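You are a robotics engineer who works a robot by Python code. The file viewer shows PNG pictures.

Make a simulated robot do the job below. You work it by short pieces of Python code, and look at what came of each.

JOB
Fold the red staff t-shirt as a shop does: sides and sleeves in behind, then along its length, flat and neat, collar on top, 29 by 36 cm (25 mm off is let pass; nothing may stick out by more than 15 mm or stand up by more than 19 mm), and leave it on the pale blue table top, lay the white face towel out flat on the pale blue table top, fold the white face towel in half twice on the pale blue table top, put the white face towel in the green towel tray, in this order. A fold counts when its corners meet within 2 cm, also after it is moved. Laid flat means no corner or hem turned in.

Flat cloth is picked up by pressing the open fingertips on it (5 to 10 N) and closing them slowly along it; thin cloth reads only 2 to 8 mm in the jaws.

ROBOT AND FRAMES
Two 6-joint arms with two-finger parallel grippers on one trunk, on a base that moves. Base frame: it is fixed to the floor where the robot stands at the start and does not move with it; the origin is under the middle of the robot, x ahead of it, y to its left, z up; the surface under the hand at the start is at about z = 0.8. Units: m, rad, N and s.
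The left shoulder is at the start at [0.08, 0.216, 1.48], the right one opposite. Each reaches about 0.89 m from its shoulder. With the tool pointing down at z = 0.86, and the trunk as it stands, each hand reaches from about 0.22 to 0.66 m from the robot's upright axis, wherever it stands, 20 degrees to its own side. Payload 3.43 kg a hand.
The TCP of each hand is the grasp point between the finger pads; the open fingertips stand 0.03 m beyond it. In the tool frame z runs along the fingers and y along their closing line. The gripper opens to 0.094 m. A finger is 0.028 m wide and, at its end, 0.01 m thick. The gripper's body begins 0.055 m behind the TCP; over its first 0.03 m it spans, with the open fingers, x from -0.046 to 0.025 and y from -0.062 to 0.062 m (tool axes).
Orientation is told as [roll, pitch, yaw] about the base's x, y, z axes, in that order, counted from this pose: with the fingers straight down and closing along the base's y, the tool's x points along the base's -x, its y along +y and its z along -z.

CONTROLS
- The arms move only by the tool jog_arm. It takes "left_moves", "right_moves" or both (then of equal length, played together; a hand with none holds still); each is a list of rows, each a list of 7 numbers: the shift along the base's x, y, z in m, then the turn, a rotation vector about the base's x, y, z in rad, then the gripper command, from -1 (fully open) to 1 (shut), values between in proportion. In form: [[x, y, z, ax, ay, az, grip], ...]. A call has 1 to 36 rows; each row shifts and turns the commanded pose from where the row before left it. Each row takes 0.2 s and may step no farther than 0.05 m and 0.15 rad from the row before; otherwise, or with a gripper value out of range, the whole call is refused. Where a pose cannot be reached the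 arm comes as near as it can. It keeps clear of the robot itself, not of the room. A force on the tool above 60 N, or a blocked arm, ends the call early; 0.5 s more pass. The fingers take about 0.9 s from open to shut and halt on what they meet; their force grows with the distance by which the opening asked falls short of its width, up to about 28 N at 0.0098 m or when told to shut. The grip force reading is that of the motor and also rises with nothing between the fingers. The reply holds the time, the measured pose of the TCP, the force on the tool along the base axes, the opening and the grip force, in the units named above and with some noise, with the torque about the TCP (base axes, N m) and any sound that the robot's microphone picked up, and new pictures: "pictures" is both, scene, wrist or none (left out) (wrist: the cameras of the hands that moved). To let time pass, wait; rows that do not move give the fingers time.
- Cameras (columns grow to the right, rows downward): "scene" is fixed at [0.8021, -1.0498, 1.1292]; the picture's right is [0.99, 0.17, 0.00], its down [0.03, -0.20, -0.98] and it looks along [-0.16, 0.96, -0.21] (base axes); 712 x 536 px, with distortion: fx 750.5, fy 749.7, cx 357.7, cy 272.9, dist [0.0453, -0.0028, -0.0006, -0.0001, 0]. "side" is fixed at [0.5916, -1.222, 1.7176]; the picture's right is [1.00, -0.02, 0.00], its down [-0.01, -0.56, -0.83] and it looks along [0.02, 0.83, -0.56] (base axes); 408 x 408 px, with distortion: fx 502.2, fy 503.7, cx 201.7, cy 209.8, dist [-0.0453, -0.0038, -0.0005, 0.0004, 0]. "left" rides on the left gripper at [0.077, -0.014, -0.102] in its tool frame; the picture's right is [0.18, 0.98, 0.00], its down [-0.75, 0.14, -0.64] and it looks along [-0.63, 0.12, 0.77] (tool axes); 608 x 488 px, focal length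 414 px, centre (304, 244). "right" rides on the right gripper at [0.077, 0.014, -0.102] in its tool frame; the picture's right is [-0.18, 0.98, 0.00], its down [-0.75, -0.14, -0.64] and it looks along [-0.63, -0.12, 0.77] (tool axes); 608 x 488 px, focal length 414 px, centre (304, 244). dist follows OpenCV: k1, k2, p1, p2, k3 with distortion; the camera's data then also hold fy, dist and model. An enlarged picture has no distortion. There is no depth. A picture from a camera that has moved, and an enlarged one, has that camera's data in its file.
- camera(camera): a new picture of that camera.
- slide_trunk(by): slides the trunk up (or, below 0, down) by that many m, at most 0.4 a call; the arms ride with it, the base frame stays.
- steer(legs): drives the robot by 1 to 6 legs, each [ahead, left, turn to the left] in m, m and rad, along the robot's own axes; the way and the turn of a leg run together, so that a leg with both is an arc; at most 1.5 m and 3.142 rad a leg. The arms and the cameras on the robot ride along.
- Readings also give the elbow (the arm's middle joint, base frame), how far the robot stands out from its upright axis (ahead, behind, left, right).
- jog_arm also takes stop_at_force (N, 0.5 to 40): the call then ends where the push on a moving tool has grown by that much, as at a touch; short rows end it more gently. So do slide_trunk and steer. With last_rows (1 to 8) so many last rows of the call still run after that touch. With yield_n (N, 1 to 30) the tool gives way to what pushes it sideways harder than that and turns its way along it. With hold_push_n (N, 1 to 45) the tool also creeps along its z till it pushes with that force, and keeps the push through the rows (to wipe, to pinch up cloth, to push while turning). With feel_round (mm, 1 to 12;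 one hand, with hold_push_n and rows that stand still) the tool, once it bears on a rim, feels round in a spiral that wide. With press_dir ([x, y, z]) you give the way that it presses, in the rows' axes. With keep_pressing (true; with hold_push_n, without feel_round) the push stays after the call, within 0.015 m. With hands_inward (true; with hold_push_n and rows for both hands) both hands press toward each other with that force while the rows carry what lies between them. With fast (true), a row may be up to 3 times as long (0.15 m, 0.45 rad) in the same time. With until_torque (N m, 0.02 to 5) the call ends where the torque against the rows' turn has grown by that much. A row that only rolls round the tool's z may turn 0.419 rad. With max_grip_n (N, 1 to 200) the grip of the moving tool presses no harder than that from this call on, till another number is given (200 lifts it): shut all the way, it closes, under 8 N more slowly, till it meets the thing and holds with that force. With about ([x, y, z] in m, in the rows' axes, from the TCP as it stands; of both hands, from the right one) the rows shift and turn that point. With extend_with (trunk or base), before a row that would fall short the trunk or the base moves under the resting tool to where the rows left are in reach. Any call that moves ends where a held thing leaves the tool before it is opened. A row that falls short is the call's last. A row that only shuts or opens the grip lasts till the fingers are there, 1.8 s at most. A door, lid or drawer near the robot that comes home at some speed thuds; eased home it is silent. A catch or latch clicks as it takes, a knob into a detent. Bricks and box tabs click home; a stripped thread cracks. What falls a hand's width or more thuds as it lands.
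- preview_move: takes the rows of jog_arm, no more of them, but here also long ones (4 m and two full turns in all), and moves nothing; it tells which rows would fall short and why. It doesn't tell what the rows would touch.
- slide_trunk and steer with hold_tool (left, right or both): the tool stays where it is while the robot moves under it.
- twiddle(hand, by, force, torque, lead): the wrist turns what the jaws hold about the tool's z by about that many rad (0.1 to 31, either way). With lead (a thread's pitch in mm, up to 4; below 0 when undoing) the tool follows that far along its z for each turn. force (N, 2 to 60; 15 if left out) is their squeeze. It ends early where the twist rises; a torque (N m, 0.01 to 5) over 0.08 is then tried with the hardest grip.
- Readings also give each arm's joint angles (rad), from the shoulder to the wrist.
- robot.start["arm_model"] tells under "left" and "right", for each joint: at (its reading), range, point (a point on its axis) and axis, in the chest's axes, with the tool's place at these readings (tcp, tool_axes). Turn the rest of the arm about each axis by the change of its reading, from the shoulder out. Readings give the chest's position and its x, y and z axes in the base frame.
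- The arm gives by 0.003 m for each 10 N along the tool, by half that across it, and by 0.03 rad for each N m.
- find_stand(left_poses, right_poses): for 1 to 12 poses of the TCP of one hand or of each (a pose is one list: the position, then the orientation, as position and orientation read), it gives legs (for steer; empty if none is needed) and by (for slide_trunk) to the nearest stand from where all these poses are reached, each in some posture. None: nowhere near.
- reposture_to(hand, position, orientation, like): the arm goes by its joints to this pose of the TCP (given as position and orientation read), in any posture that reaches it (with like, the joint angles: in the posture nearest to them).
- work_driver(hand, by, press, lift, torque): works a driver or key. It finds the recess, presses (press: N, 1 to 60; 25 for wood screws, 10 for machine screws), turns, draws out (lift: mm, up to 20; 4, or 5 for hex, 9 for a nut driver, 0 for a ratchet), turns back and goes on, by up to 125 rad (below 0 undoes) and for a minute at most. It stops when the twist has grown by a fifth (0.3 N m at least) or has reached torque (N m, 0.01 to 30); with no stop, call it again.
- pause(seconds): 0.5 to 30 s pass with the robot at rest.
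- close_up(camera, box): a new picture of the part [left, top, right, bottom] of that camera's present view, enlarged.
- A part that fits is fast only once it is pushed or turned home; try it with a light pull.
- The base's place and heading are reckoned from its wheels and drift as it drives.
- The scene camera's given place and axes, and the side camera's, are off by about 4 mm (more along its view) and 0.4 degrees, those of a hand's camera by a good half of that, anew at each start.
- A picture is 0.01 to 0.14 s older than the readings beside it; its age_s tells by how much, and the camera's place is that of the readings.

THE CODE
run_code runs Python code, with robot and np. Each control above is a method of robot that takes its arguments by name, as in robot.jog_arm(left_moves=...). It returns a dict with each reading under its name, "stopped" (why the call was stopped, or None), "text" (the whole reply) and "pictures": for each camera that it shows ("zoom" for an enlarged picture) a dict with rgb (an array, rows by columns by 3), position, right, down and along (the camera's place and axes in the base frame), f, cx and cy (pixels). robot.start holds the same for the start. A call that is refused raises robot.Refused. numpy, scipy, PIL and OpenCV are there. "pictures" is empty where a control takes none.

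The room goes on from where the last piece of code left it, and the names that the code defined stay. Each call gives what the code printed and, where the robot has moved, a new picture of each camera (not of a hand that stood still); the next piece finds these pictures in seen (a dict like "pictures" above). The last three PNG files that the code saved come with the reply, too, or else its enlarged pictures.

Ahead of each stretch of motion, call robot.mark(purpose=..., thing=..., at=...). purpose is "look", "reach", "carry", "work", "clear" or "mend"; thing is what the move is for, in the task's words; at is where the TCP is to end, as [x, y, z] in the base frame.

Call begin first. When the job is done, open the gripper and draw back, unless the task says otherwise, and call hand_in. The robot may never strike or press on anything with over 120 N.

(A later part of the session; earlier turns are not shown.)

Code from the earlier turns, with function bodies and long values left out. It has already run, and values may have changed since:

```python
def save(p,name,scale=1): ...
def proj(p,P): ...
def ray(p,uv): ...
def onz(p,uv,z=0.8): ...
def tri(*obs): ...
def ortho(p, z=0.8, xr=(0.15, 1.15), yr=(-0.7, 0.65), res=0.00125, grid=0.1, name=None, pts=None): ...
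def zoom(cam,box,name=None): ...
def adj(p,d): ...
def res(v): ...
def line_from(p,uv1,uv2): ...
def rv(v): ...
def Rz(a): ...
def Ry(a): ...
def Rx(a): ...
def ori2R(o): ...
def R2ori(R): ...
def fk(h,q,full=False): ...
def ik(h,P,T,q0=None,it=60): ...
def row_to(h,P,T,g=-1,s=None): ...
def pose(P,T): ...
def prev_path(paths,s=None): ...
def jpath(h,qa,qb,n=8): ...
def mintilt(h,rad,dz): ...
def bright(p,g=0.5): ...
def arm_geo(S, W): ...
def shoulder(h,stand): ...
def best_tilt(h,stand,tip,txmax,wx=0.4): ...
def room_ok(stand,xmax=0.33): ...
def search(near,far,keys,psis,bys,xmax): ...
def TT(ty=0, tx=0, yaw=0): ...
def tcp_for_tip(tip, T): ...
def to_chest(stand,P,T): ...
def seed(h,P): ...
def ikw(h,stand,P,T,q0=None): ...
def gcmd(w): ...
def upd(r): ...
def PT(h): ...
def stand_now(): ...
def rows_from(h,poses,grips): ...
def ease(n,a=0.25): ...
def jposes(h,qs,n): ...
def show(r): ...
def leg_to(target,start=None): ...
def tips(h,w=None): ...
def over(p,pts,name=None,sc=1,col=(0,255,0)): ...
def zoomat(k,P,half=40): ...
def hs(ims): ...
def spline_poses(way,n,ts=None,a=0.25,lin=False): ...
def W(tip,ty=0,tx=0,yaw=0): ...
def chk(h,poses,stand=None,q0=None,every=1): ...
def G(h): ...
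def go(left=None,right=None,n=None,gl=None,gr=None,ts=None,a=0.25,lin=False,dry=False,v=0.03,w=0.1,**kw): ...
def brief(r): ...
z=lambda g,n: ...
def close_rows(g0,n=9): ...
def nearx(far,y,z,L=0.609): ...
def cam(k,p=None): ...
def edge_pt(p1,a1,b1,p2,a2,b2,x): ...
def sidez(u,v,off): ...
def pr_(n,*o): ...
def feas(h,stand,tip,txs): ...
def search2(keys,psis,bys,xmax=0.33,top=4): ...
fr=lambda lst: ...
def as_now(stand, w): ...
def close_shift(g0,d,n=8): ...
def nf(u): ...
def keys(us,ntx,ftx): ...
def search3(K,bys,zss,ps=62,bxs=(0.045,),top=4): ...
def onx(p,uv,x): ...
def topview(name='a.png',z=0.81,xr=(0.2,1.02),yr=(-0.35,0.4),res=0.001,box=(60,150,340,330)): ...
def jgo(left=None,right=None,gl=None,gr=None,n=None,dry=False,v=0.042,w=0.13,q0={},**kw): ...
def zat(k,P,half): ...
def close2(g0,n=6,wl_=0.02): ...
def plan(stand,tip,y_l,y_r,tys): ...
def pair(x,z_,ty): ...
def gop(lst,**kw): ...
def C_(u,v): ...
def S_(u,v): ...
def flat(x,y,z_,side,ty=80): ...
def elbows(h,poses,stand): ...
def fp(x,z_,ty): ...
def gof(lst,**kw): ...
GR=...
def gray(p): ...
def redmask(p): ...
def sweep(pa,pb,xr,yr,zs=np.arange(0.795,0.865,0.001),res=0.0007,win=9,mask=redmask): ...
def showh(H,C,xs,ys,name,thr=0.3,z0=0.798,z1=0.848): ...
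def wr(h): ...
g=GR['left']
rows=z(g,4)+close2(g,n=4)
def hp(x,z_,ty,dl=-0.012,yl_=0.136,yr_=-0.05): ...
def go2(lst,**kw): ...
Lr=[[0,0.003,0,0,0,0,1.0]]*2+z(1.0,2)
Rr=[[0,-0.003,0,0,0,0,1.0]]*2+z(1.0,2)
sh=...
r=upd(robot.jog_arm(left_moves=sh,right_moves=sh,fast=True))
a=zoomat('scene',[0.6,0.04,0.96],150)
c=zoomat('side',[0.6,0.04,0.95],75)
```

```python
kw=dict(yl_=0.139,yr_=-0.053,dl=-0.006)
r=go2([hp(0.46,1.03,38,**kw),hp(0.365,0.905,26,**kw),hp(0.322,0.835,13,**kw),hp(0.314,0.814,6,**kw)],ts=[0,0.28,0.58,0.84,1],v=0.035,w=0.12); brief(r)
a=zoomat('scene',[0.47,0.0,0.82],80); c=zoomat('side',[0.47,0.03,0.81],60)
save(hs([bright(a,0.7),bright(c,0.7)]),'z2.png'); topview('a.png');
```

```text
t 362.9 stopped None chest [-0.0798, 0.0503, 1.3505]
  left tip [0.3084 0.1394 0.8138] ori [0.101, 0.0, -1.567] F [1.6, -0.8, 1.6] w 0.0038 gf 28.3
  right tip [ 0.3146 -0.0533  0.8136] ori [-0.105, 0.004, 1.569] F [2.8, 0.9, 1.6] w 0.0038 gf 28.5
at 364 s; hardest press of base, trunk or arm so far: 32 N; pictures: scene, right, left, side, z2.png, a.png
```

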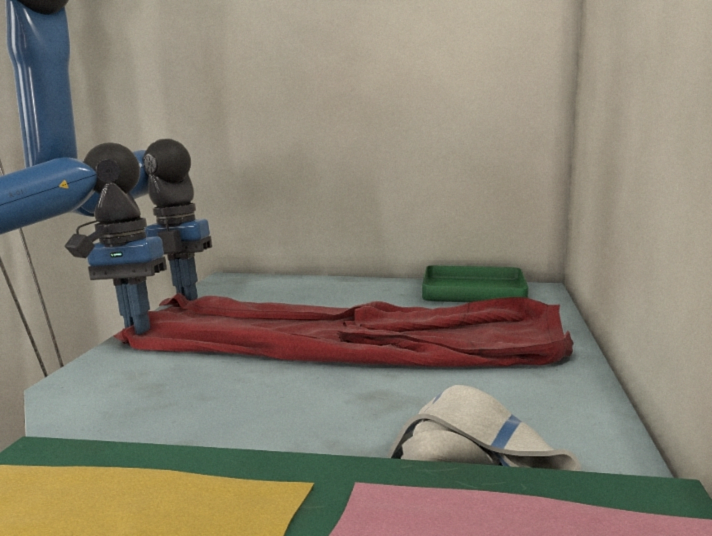

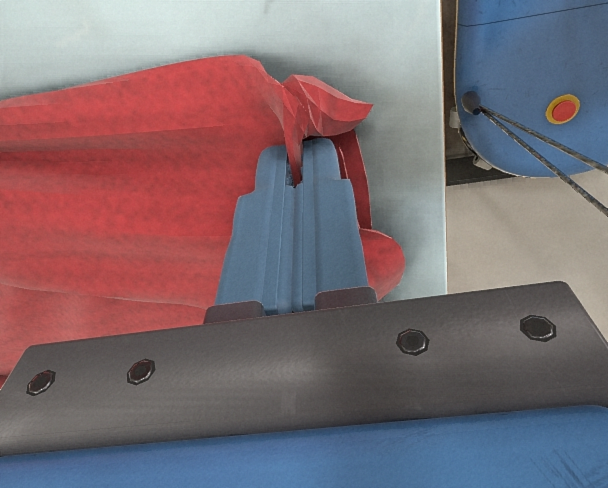

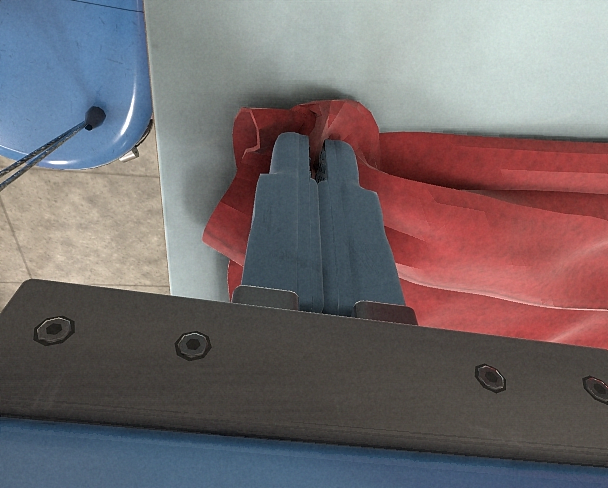

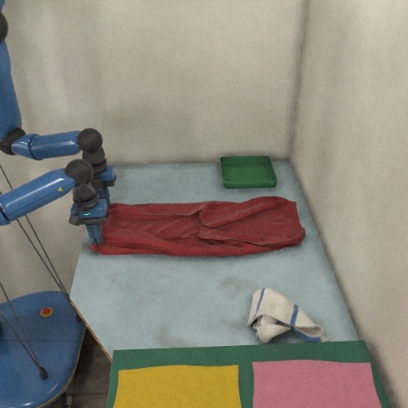

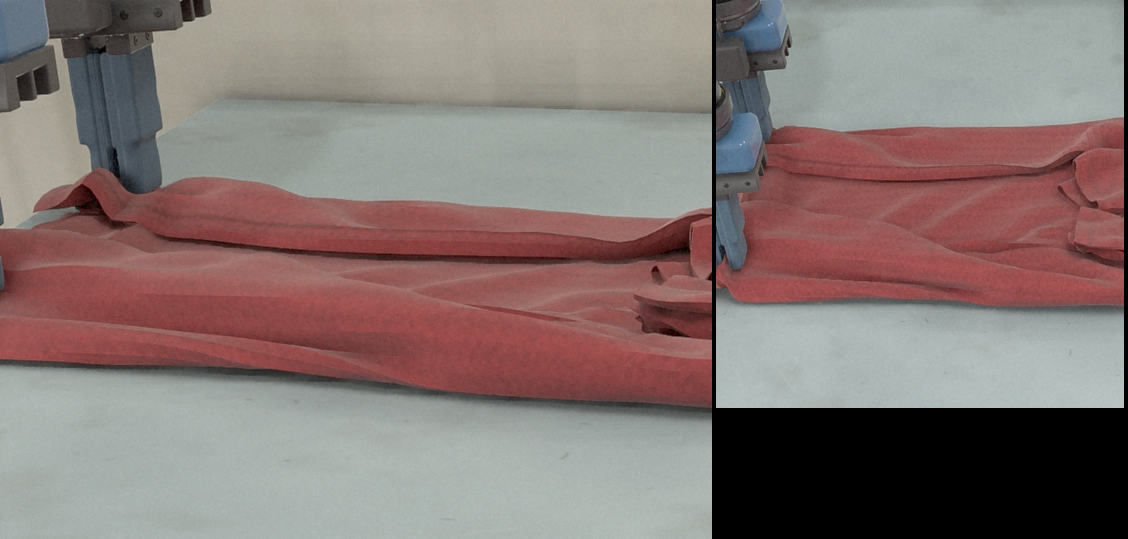

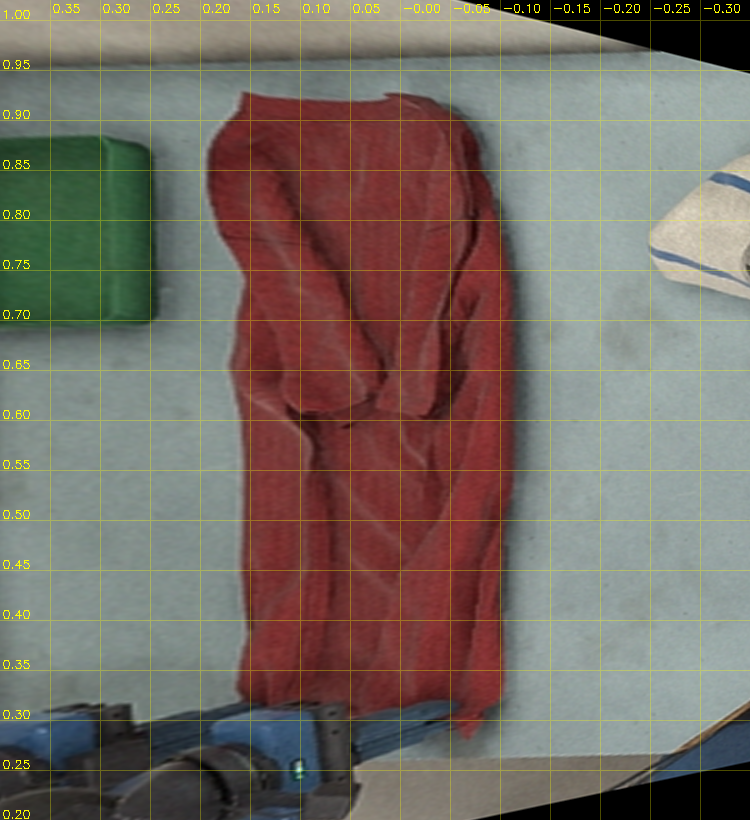

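```python
kw=dict(yl_=0.139,yr_=-0.053,dl=-0.004)
r=go2([hp(0.314,0.8058,1,**kw)],n=3)
rows=[[-0.0033,0,0,0,0,0,gcmd(w_)] for w_ in (0.018,0.031,0.044)]
r=upd(robot.jog_arm(left_moves=rows,right_moves=rows)); GR['left']=GR['right']=gcmd(0.044); brief(r)
r=go(left=[W((0.305,0.139,0.83),8,-2,-90),W((0.38,0.11,0.862),10,-12,-90),W((0.49,0.055,0.86),4,-22,-90)],right=[W((0.308,-0.053,0.83),8,2,90),W((0.38,-0.08,0.865),10,8,90),W((0.49,-0.105,0.868),6,12,90)],gl=gcmd(0.06),ts=[0,0.2,0.55,1],v=0.035); brief(r)
pl=wr('left'); pr=wr('right')
save(bright(zoom('left',[170,40,470,280]),0.7),'z1.png')
```

```text
t 365.9 stopped None chest [-0.08, 0.0502, 1.3504]
  left tip [0.3002 0.1383 0.8059] ori [0.021, 0.005, -1.576] F [1.8, 0.6, 1.2] w 0.0437 gf 0.0
  right tip [ 0.3037 -0.0524  0.8055] ori [-0.014, -0.002, 1.576] F [1.2, 1.0, -0.5] w 0.0437 gf 0.1
t 368.7 stopped None chest [-0.0796, 0.0501, 1.3504]
  left tip [0.4907 0.0557 0.86  ] ori [0.063, -0.389, -1.569] F [1.1, 0.1, 0.1] w 0.0597 gf 0.1
  right tip [ 0.4906 -0.1061  0.8686] ori [-0.103, -0.215, 1.564] F [0.1, 1.7, -2.5] w 0.0437 gf 0.1
at 369 s; hardest press of base, trunk or arm so far: 32 N; pictures: scene, right, left, side, z1.png
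```

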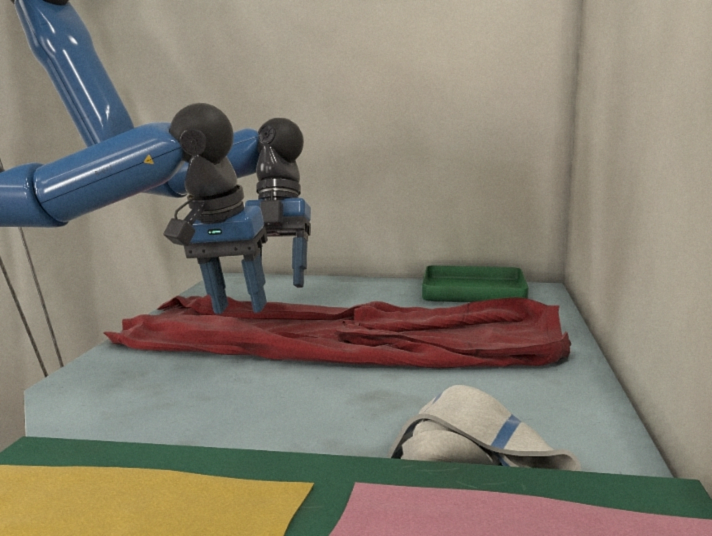

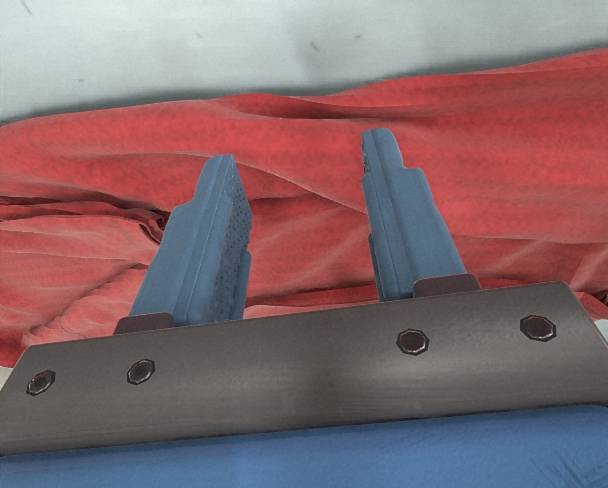

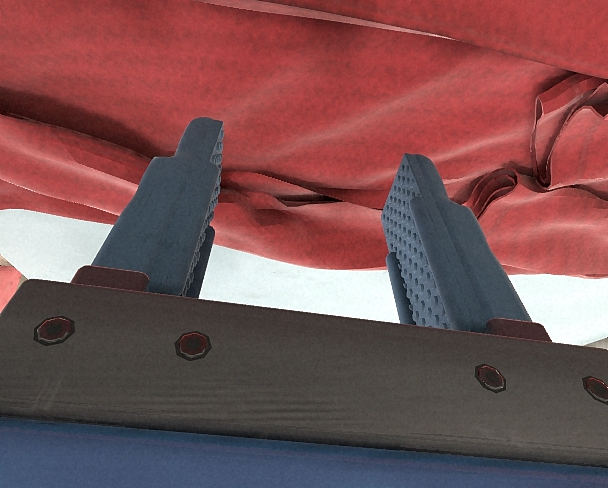

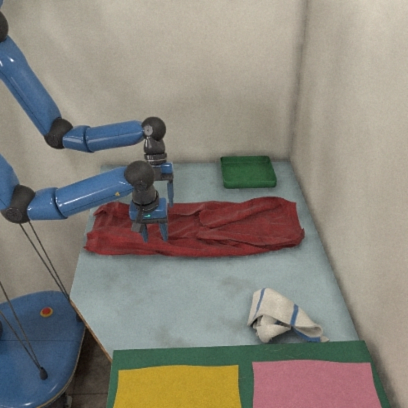

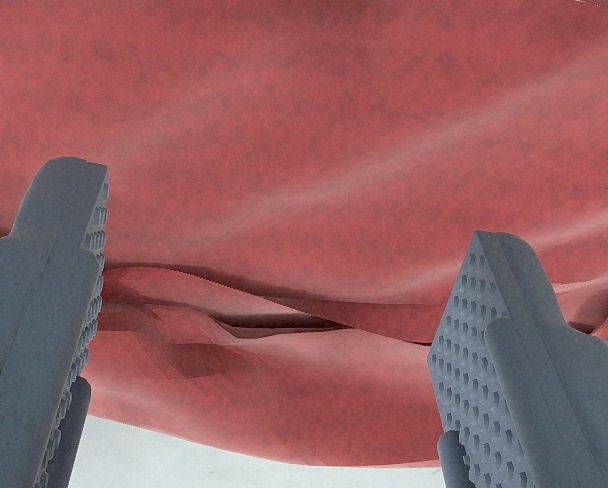

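```python
robot.mark(purpose='mend',thing='hem corners of the red staff t-shirt',at=[0.30,0.02,0.84])
r=go(left=[W((0.40,0.11,0.875),12,-14,-45),W((0.305,0.125,0.865),17,-6,0)],right=[W((0.40,-0.06,0.878),12,8,45),W((0.305,-0.005,0.865),17,6,0)],gl=gcmd(0.04),gr=gcmd(0.04),w=0.145); brief(r)
pl=wr('left'); pr=wr('right')
a=zoomat('scene',[0.33,0.03,0.82],50); c=zoomat('side',[0.33,0.03,0.81],45)
save(hs([bright(a,0.7),bright(c,0.7)]),'z2.png')
```

```text
t 372.0 stopped None chest [-0.0797, 0.0503, 1.3504]
  left tip [0.3046 0.1249 0.8648] ori [-0.107, -0.297, 0.035] F [3.6, -0.9, 0.1] w 0.0397 gf 0.1
  right tip [ 0.3049 -0.0047  0.8649] ori [0.107, -0.291, -0.03] F [1.8, 1.3, -2.7] w 0.0397 gf 0.1
at 372 s; hardest press of base, trunk or arm so far: 32 N; pictures: scene, right, left, side, z2.png
```

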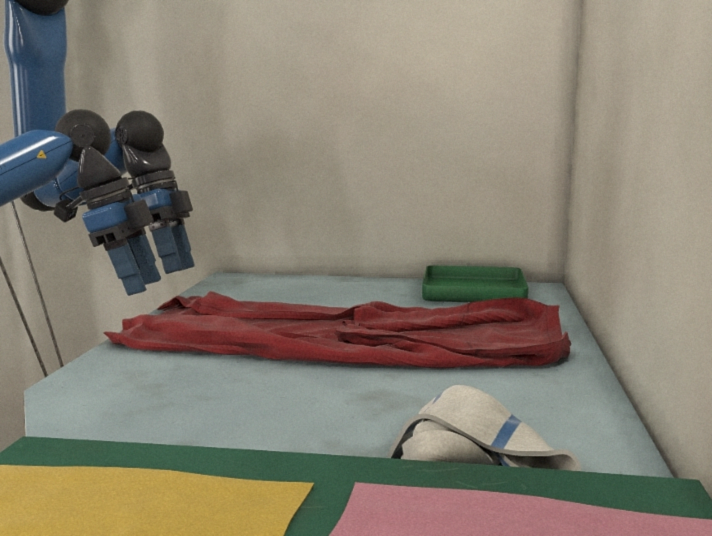

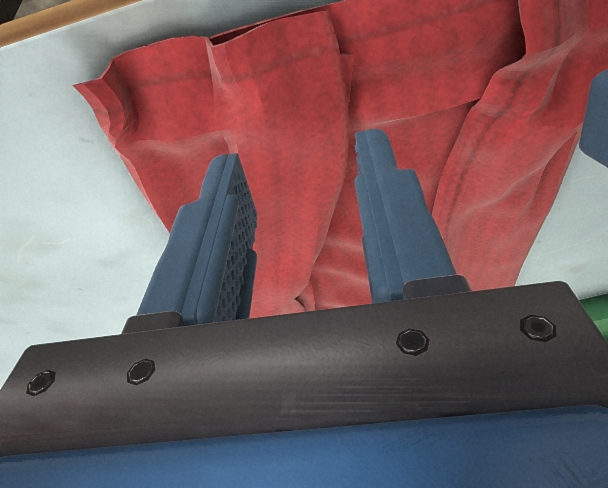

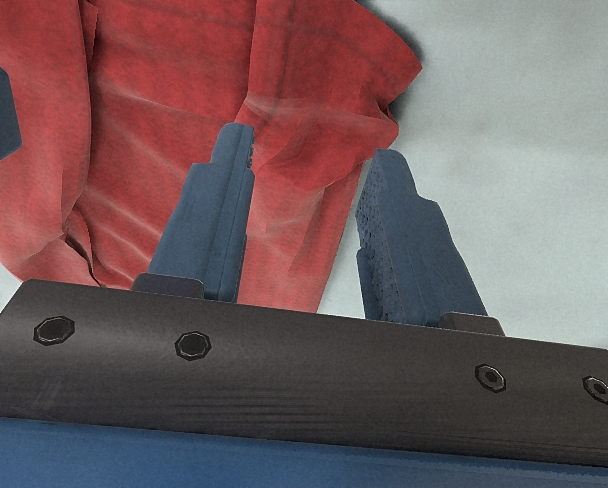

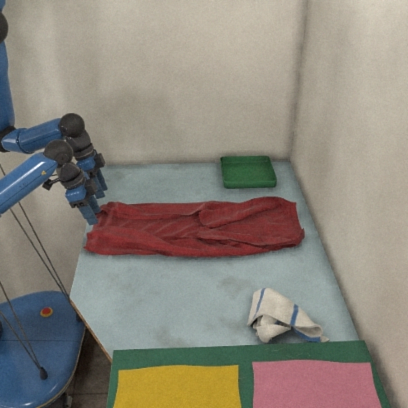

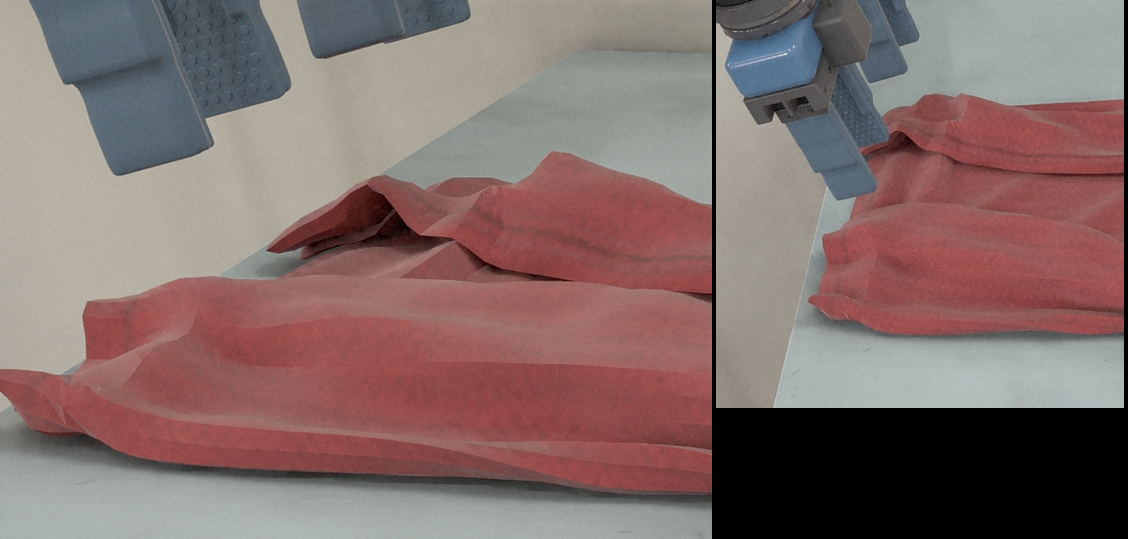

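```python
H,C,xs,ys=sweep(pl,pr,(0.25,0.45),(-0.04,0.16),res=0.0004,win=10)
i1=showh(H,C,xs,ys,None)
save(hs([i1,ortho(pl,z=0.813,xr=(0.25,0.45),yr=(-0.04,0.2),res=0.0004,grid=0.02),ortho(pr,z=0.813,xr=(0.25,0.45),yr=(-0.1,0.16),res=0.0004,grid=0.02)]),'h.png')
print('L edge kink',tri((pl,(248,95)),(pr,(525,56))), 'scene', tri((a,(378,176)),(pl,(248,95))))
print('L corner',tri((a,(268,250)),(c,(861-716,152))))
print('R kink',tri((a,(87,301)),(pr,(207,39))))
```

```text
L edge kink (array([0.30794686, 0.0943224 , 0.82986033]), [0.2841480815497307, 0.29189071018788404]) scene (array([0.30788994, 0.09515633, 0.83171272]), [4.61432314272355, 3.5297819806776323])
L corner (array([0.27496563, 0.09560257, 0.80923531]), [9.95770568734468, 4.299434458436623])
R kink (array([ 0.27280709, -0.02682964,  0.82427978]), [6.589657792607795, 5.278246620841591])
at 372 s; hardest press of base, trunk or arm so far: 32 N; pictures: h.png
```

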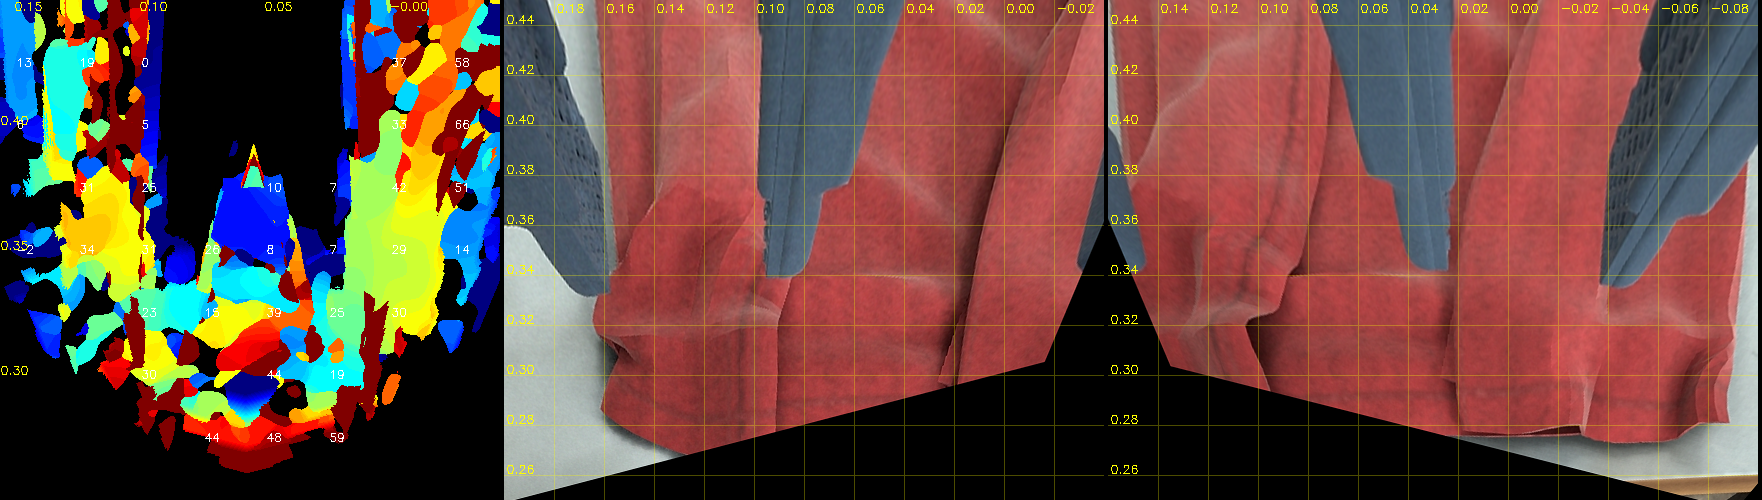

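```python
r=go(left=[W((0.30,0.16,0.862),17,-3,0),W((0.295,0.165,0.858),18,-3,0)],right=[W((0.29,0.012,0.84),17,-2,0),W((0.286,0.015,0.8085),15,-7,0)],gl=gcmd(0.034),gr=gcmd(0.034),n=7); brief(r)
save(bright(zoom('right',[170,40,470,280]),0.7),'z1.png')
```

```text
t 373.8 stopped None chest [-0.0797, 0.0504, 1.3504]
  left tip [0.2954 0.1652 0.858 ] ori [-0.051, -0.305, 0.016] F [0.7, -0.6, 0.8] w 0.0338 gf 0.2
  right tip [0.2859 0.0156 0.8079] ori [-0.126, -0.264, 0.035] F [0.8, -0.8, -1.6] w 0.0338 gf 0.1
at 374 s; hardest press of base, trunk or arm so far: 32 N; pictures: scene, right, left, side, z1.png
```

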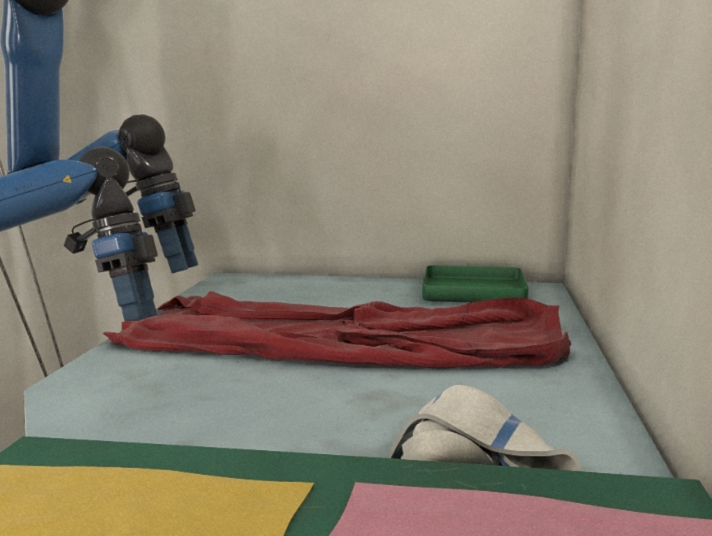

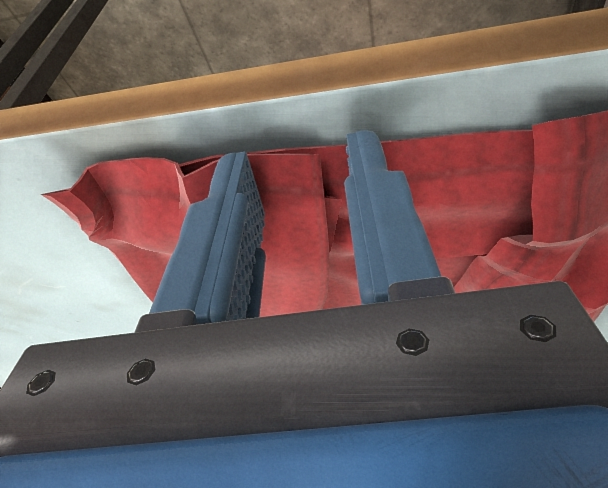

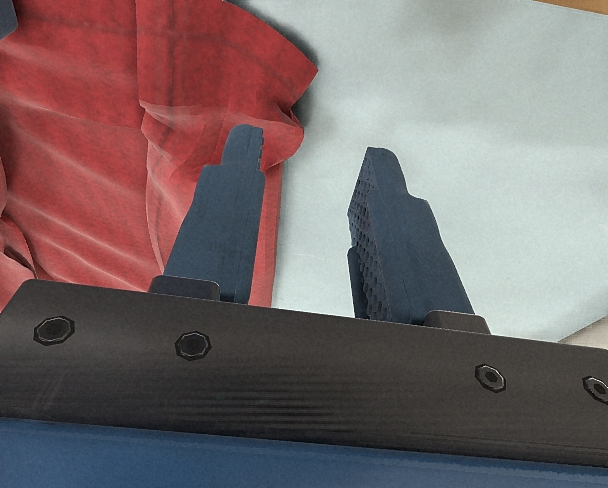

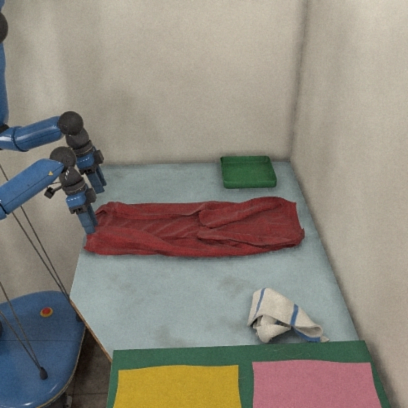

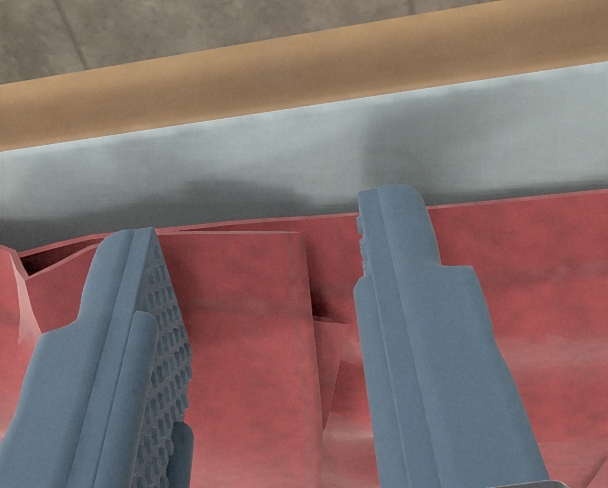

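```python
save(hs([bright(zoom('right',[290,175,380,265]),0.6),bright(zoom('right',[130,130,250,226]),0.6),bright(zoom('left',[0,0,120,96]),0.6)]),'z1.png')
```

```text
at 374 s; hardest press of base, trunk or arm so far: 32 N; pictures: z1.png
```

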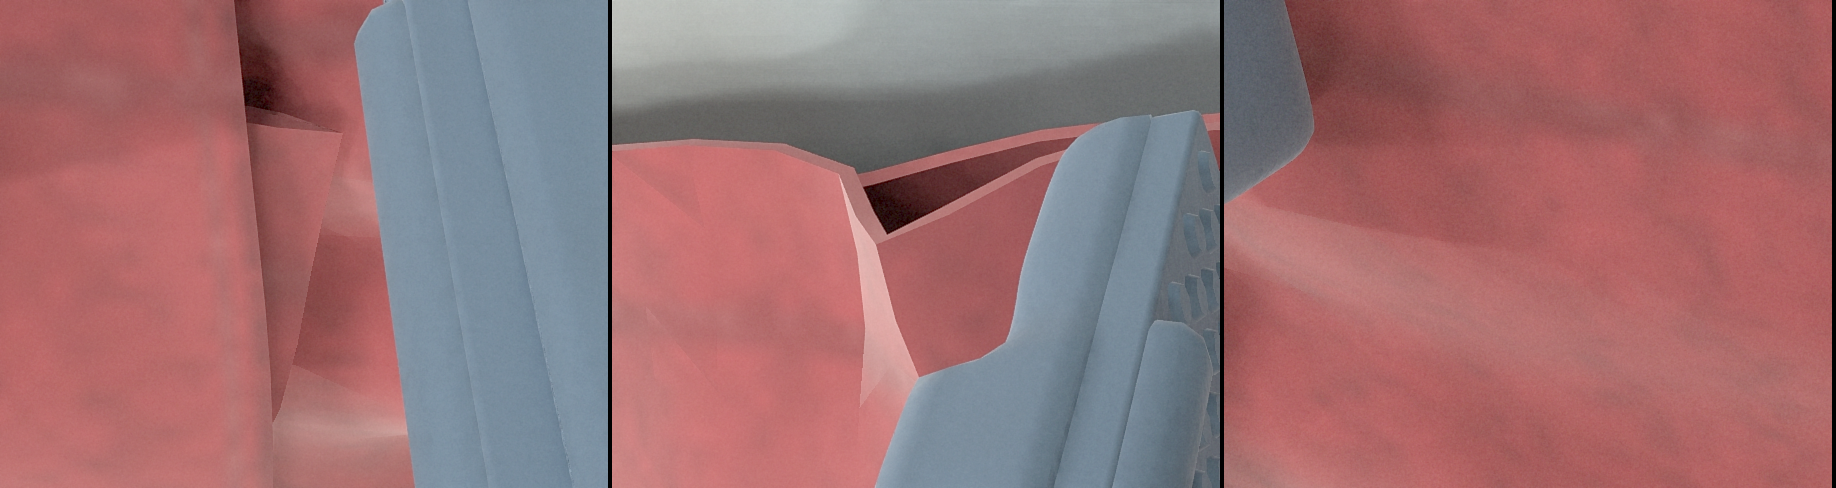

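```python
rows=[[-0.004,0,0.0005,0,0,0,GR['right']],[0,-0.004,0.0003,0,0,0,gcmd(0.023)],[0,-0.005,0.0003,0,0,0,gcmd(0.013)],[0,-0.003,0,0,0,0,1.0],[0,0,0,0,0,0,1.0]]
r=upd(robot.jog_arm(right_moves=rows)); GR['right']=1.0; brief(r)
k1=zoom('right',[220,80,400,224])
if r['right_gripper_width']>0.0012:
    r=go(right=[W((0.286,-0.005,0.835),17,-2,0),W((0.295,-0.05,0.865),19,0,0)],left=[W((0.292,0.125,0.848),19,0,0),W((0.290,0.102,0.8085),19,5,0)],n=9); brief(r)
save(hs([bright(k1,0.7),bright(zoom('left',[170,40,470,280]),0.7)]),'z1.png')
```

```text
t 375.1 stopped None chest [-0.0799, 0.0502, 1.3504]
  left tip [0.2953 0.1651 0.858 ] ori [-0.051, -0.304, 0.016] F [1.0, -0.8, 0.9] w 0.0338 gf 0.1
  right tip [0.2809 0.0036 0.8088] ori [-0.124, -0.262, 0.035] F [-0.2, 3.1, -0.8] w 0.0 gf 19.7
at 375 s; hardest press of base, trunk or arm so far: 32 N; pictures: scene, right, side, z1.png
```

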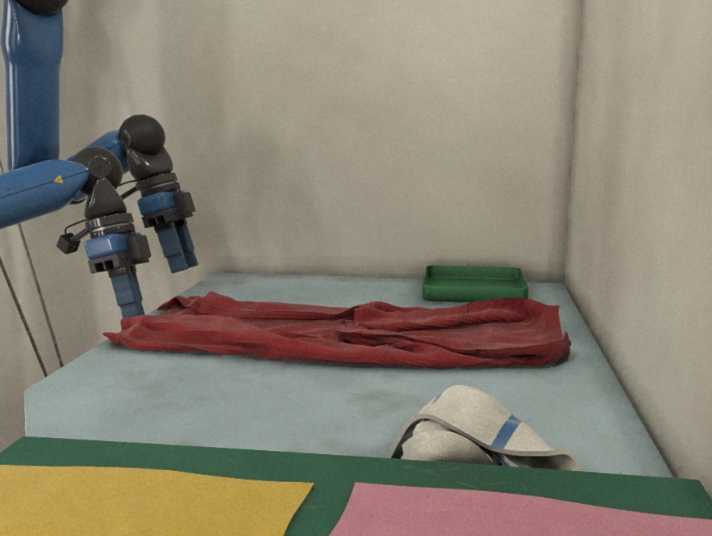

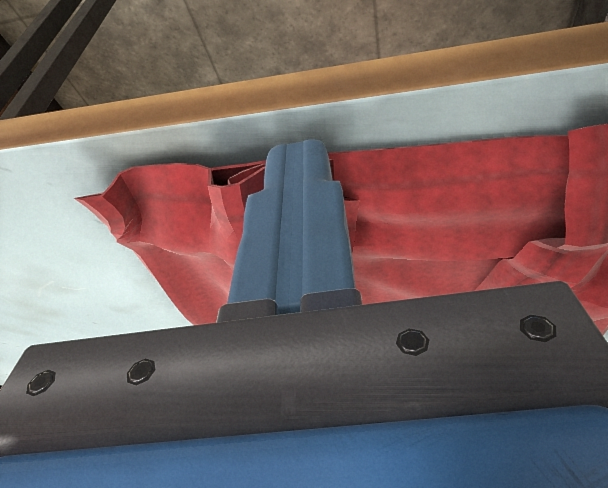

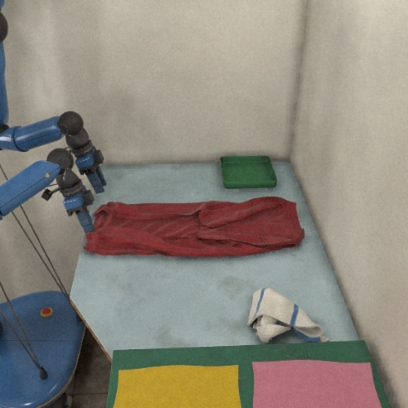

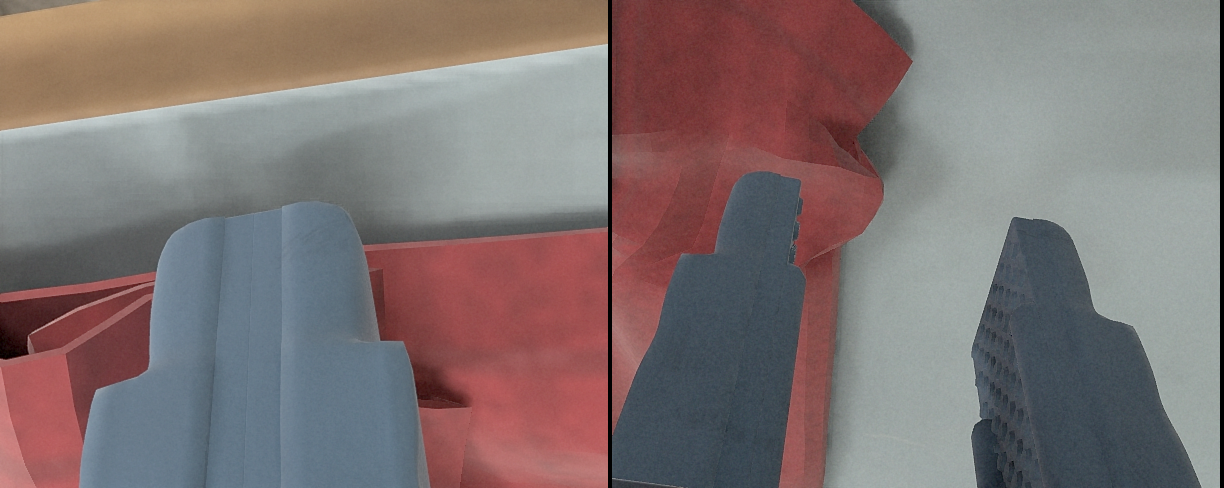

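```python
r=go(right=[W((0.281,0.008,0.816),12,-6,0),W((0.282,0.013,0.815),8,-5,0),W((0.2825,0.014,0.8043),5,-4,0)],gr=([0,0.15,0.5,1],[1.0,0.9,gcmd(0.036),gcmd(0.036)]),n=8); brief(r)
save(bright(zoom('right',[200,90,420,266]),0.7),'z1.png')
```

```text
t 377.1 stopped None chest [-0.0799, 0.0503, 1.3505]
  left tip [0.2953 0.1652 0.858 ] ori [-0.051, -0.304, 0.016] F [1.1, -0.6, 1.0] w 0.0338 gf 0.0
  right tip [0.283  0.0136 0.8045] ori [-0.077, -0.091, 0.007] F [0.6, 0.4, 1.1] w 0.0362 gf 0.1
at 377 s; hardest press of base, trunk or arm so far: 32 N; pictures: scene, right, side, z1.png
```

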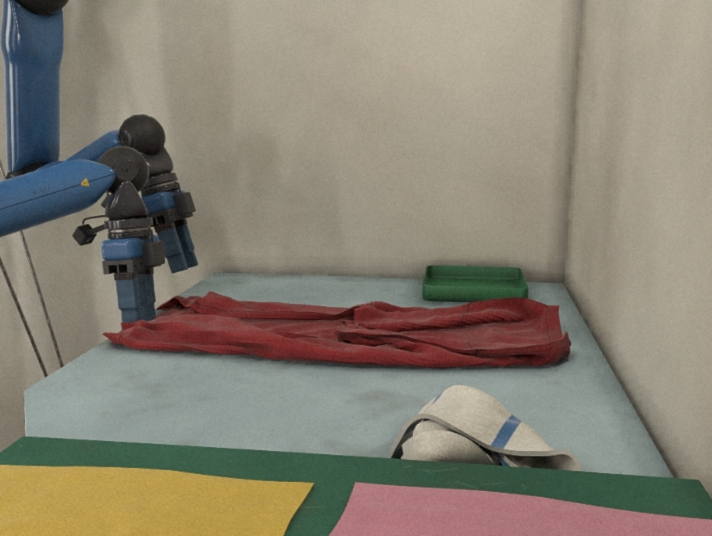

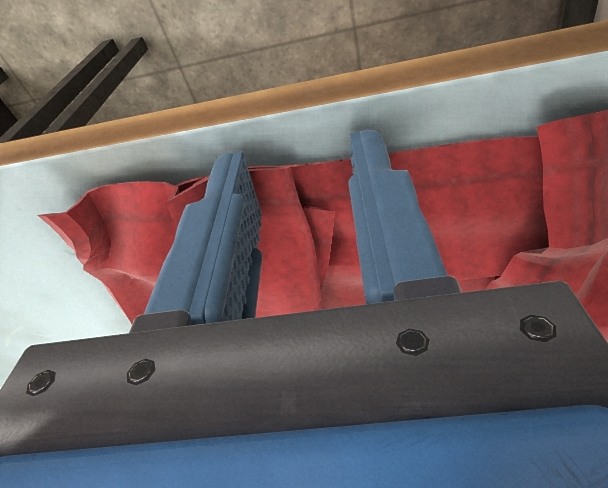

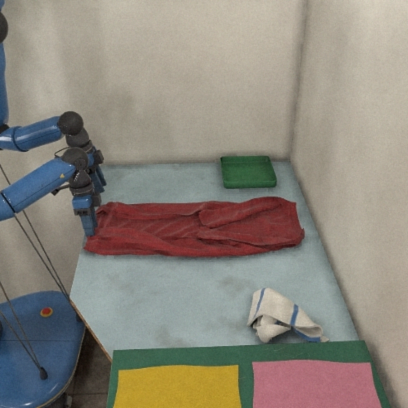

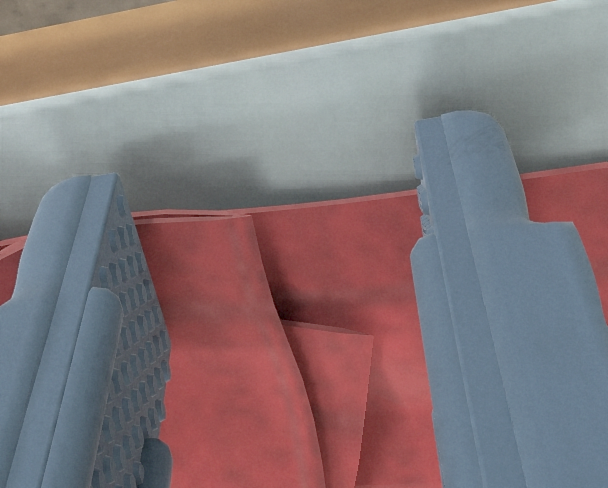

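```python
pr=wr('right')
for nm,u in [('Z corner',(335,211.5)),('Z hem left',(303,206)),('flap corner',(290,168)),('panel hem',(340,160))]:
    print(nm,[onz(pr,u,z_).round(4) for z_ in (0.803,0.808)])
print(np.array(tips('right')).round(4))
```

```text
Z corner [array([0.3045, 0.0223, 0.803 ]), array([0.3001, 0.0229, 0.808 ])]
Z hem left [array([0.2999, 0.01  , 0.803 ]), array([0.2957, 0.0111, 0.808 ])]
flap corner [array([0.2811, 0.0087, 0.803 ]), array([0.2777, 0.0098, 0.808 ])]
panel hem [array([0.2803, 0.0273, 0.803 ]), array([0.2769, 0.0278, 0.808 ])]
[[ 0.2965 -0.0043  0.8083]
 [ 0.2696 -0.0045  0.8059]
 [ 0.2965 -0.0143  0.8091]
 [ 0.2696 -0.0145  0.8066]
 [ 0.2965  0.0318  0.8056]
 [ 0.2696  0.0316  0.8031]
 [ 0.2965  0.0417  0.8048]
 [ 0.2696  0.0415  0.8023]]
at 377 s; hardest press of base, trunk or arm so far: 32 N; pictures: none, as the robot has not moved
```

```python
g=GR['right']
rows=[[0,0,-0.001,0.02,0.03,0,g],[0,-0.0055,-0.0003,0,0,0,gcmd(0.025)],[0,-0.004,0,0,0,0,gcmd(0.017)],[0,-0.002,0,0,0,0,gcmd(0.013)],[0,-0.004,0,0,0,0,1.0],[0,0,0,0,0,0,1.0]]
r=upd(robot.jog_arm(right_moves=rows,about=[0,0,-0.03])); GR['right']=1.0; brief(r)
save(bright(zoom('right',[220,80,400,224]),0.7),'z1.png')
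```

```text
t 378.5 stopped None chest [-0.0802, 0.0505, 1.3504]
  left tip [0.295  0.1654 0.858 ] ori [-0.051, -0.305, 0.017] F [0.6, -0.9, 1.1] w 0.0338 gf 0.1
  right tip [ 2.826e-01 -8.000e-04  8.046e-01] ori [-0.051, -0.059, 0.005] F [1.7, 4.0, 1.0] w 0.0022 gf 23.9
at 379 s; hardest press of base, trunk or arm so far: 32 N; pictures: scene, right, side, z1.png
```

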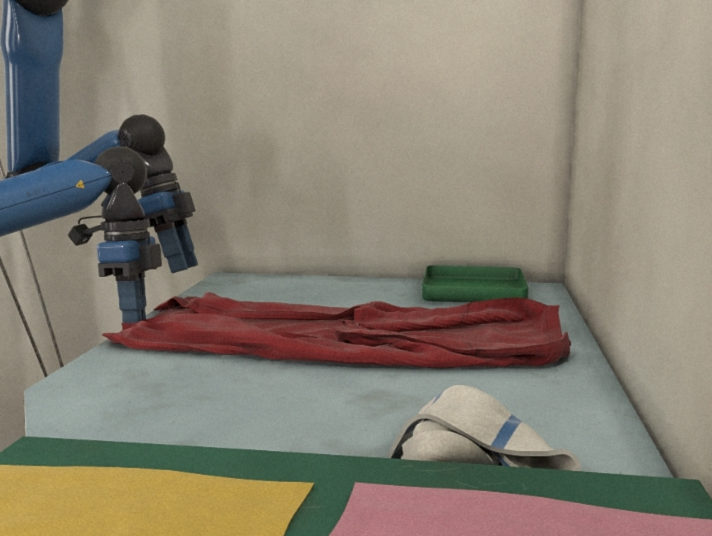

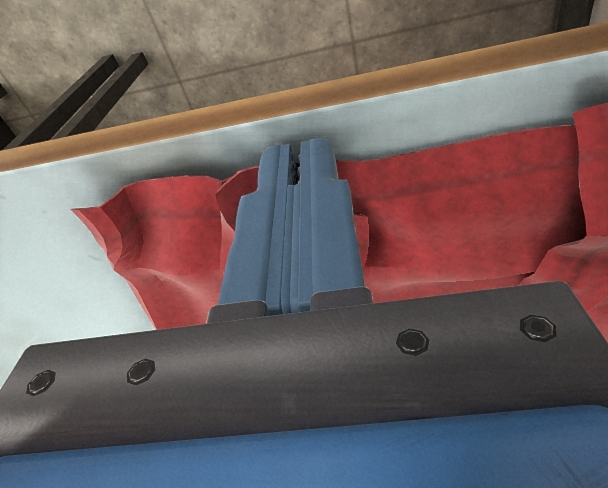

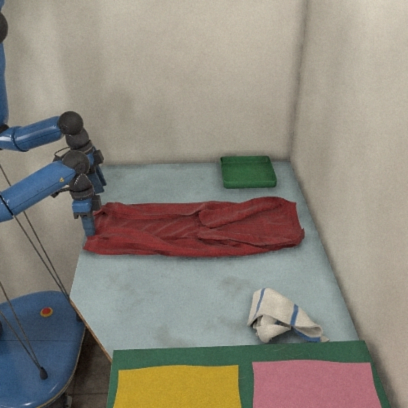

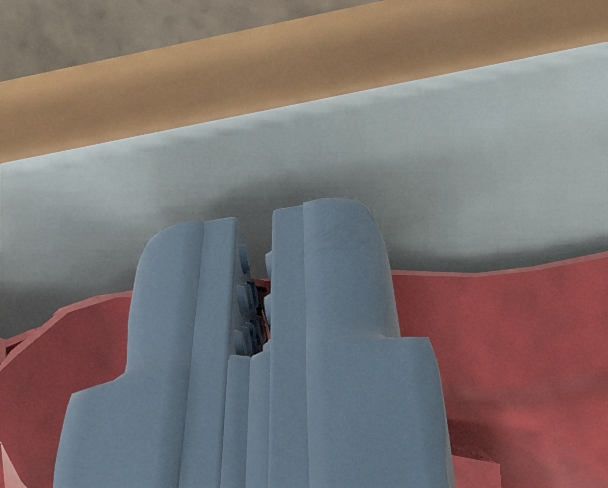

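```python
r=go(right=[W((0.286,-0.012,0.83),14,-1,0),W((0.295,-0.055,0.862),19,0,0)],left=[W((0.288,0.112,0.846),16,1,0),W((0.287,0.102,0.8048),5,3,0)],n=9); brief(r)
save(hs([bright(zoom('right',[170,0,608,350]),0.7),bright(zoom('left',[200,80,440,272]),0.7)]),'z1.png')
```

```text
t 380.8 stopped None chest [-0.08, 0.0503, 1.3505]
  left tip [0.2867 0.1011 0.8051] ori [0.045, -0.091, -0.007] F [2.0, 0.7, 2.2] w 0.0338 gf 0.2
  right tip [ 0.2951 -0.0561  0.8608] ori [-0.002, -0.326, -0.002] F [0.0, 1.8, -2.5] w 0.0022 gf 23.2
at 381 s; hardest press of base, trunk or arm so far: 32 N; pictures: scene, right, left, side, z1.png
```

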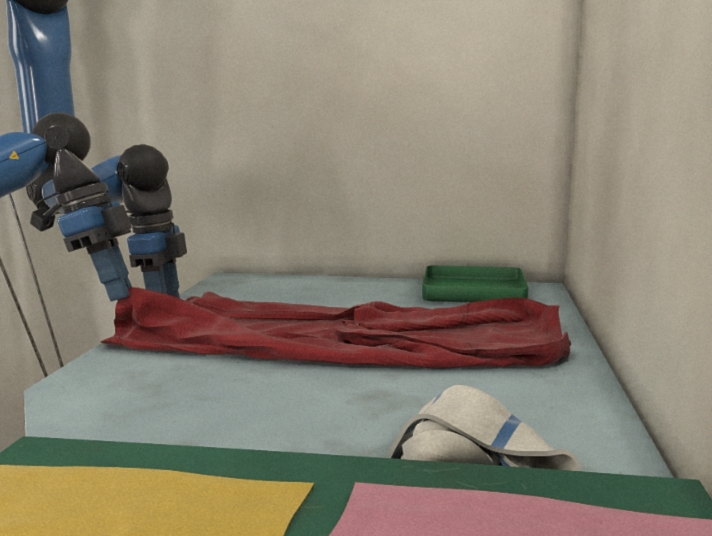

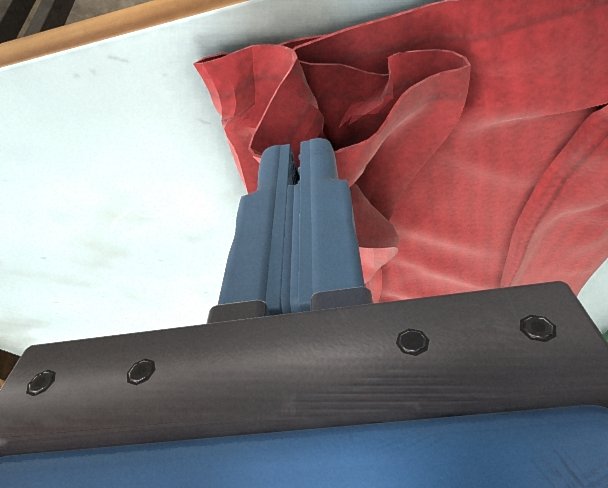

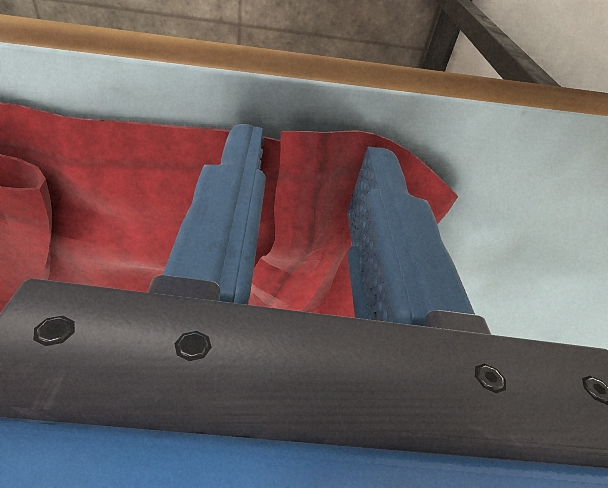

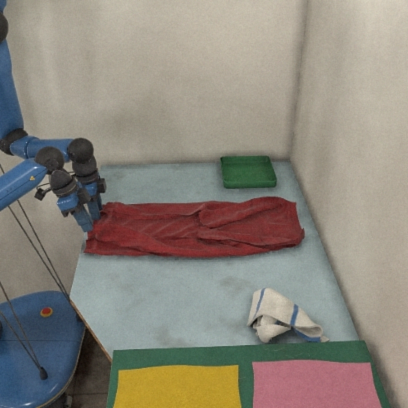

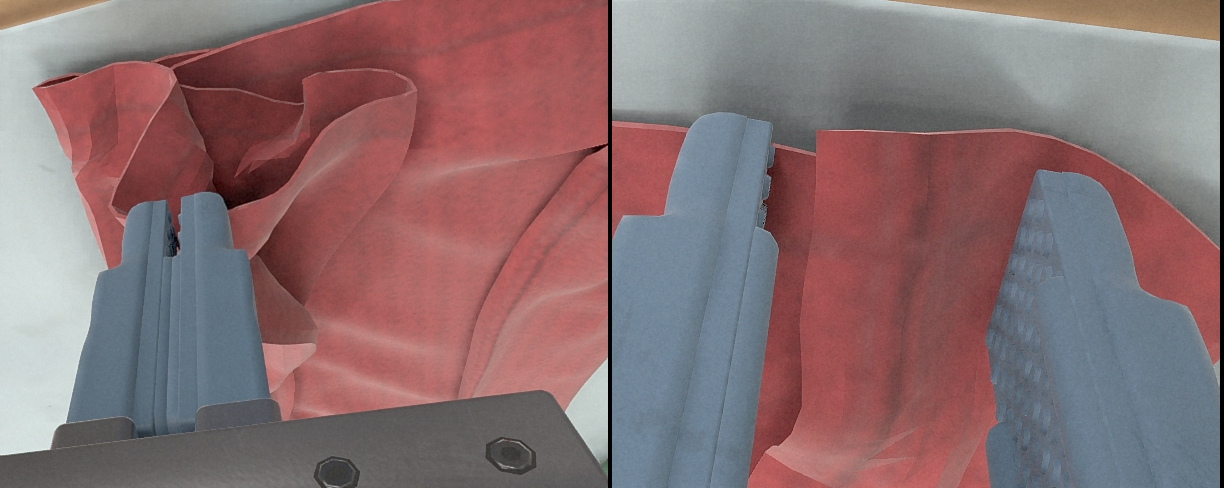

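```python
g=GR['left']
rows=[[0,0.005,-0.0003,0,0,0,gcmd(0.024)],[0,0.004,0,0,0,0,gcmd(0.016)],[0,0.002,0,0,0,0,gcmd(0.0125)],[0,0.004,0,0,0,0,1.0],[0,0,0,0,0,0,1.0]]
r=upd(robot.jog_arm(left_moves=rows)); GR['left']=1.0; brief(r)
if r['left_gripper_width']>0.0012:
    r=go(left=[W((0.292,0.125,0.835),14,1,0),W((0.305,0.17,0.88),21,0,0),W((0.335,0.22,0.92),28,0,0)],right=[W((0.30,-0.075,0.875),20,0,0),W((0.312,-0.11,0.895),23,0,0),W((0.338,-0.15,0.92),28,0,0)],n=10); brief(r)
save(hs([bright(zoom('right',[170,0,608,350]),0.7),bright(zoom('left',[0,0,438,350]),0.7)]),'z1.png')
```

```text
t 382.5 stopped None chest [-0.0799, 0.0502, 1.3504]
  left tip [0.2867 0.1167 0.8043] ori [0.045, -0.089, -0.007] F [2.0, -1.5, 0.2] w 0.0051 gf 5.0
  right tip [ 0.2953 -0.0559  0.8607] ori [-0.002, -0.326, -0.002] F [-0.2, 1.9, -2.5] w 0.0022 gf 23.8
t 384.9 stopped None chest [-0.0796, 0.0502, 1.3504]
  left tip [0.336  0.22   0.9205] ori [0.005, -0.489, 0.004] F [0.4, -1.8, -2.3] w 0.0051 gf 4.7
  right tip [ 0.3385 -0.1507  0.9204] ori [-0.005, -0.487, 0.005] F [0.4, 2.0, -5.2] w 0.0022 gf 23.8
at 386 s; hardest press of base, trunk or arm so far: 32 N; pictures: scene, right, left, side, z1.png
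```

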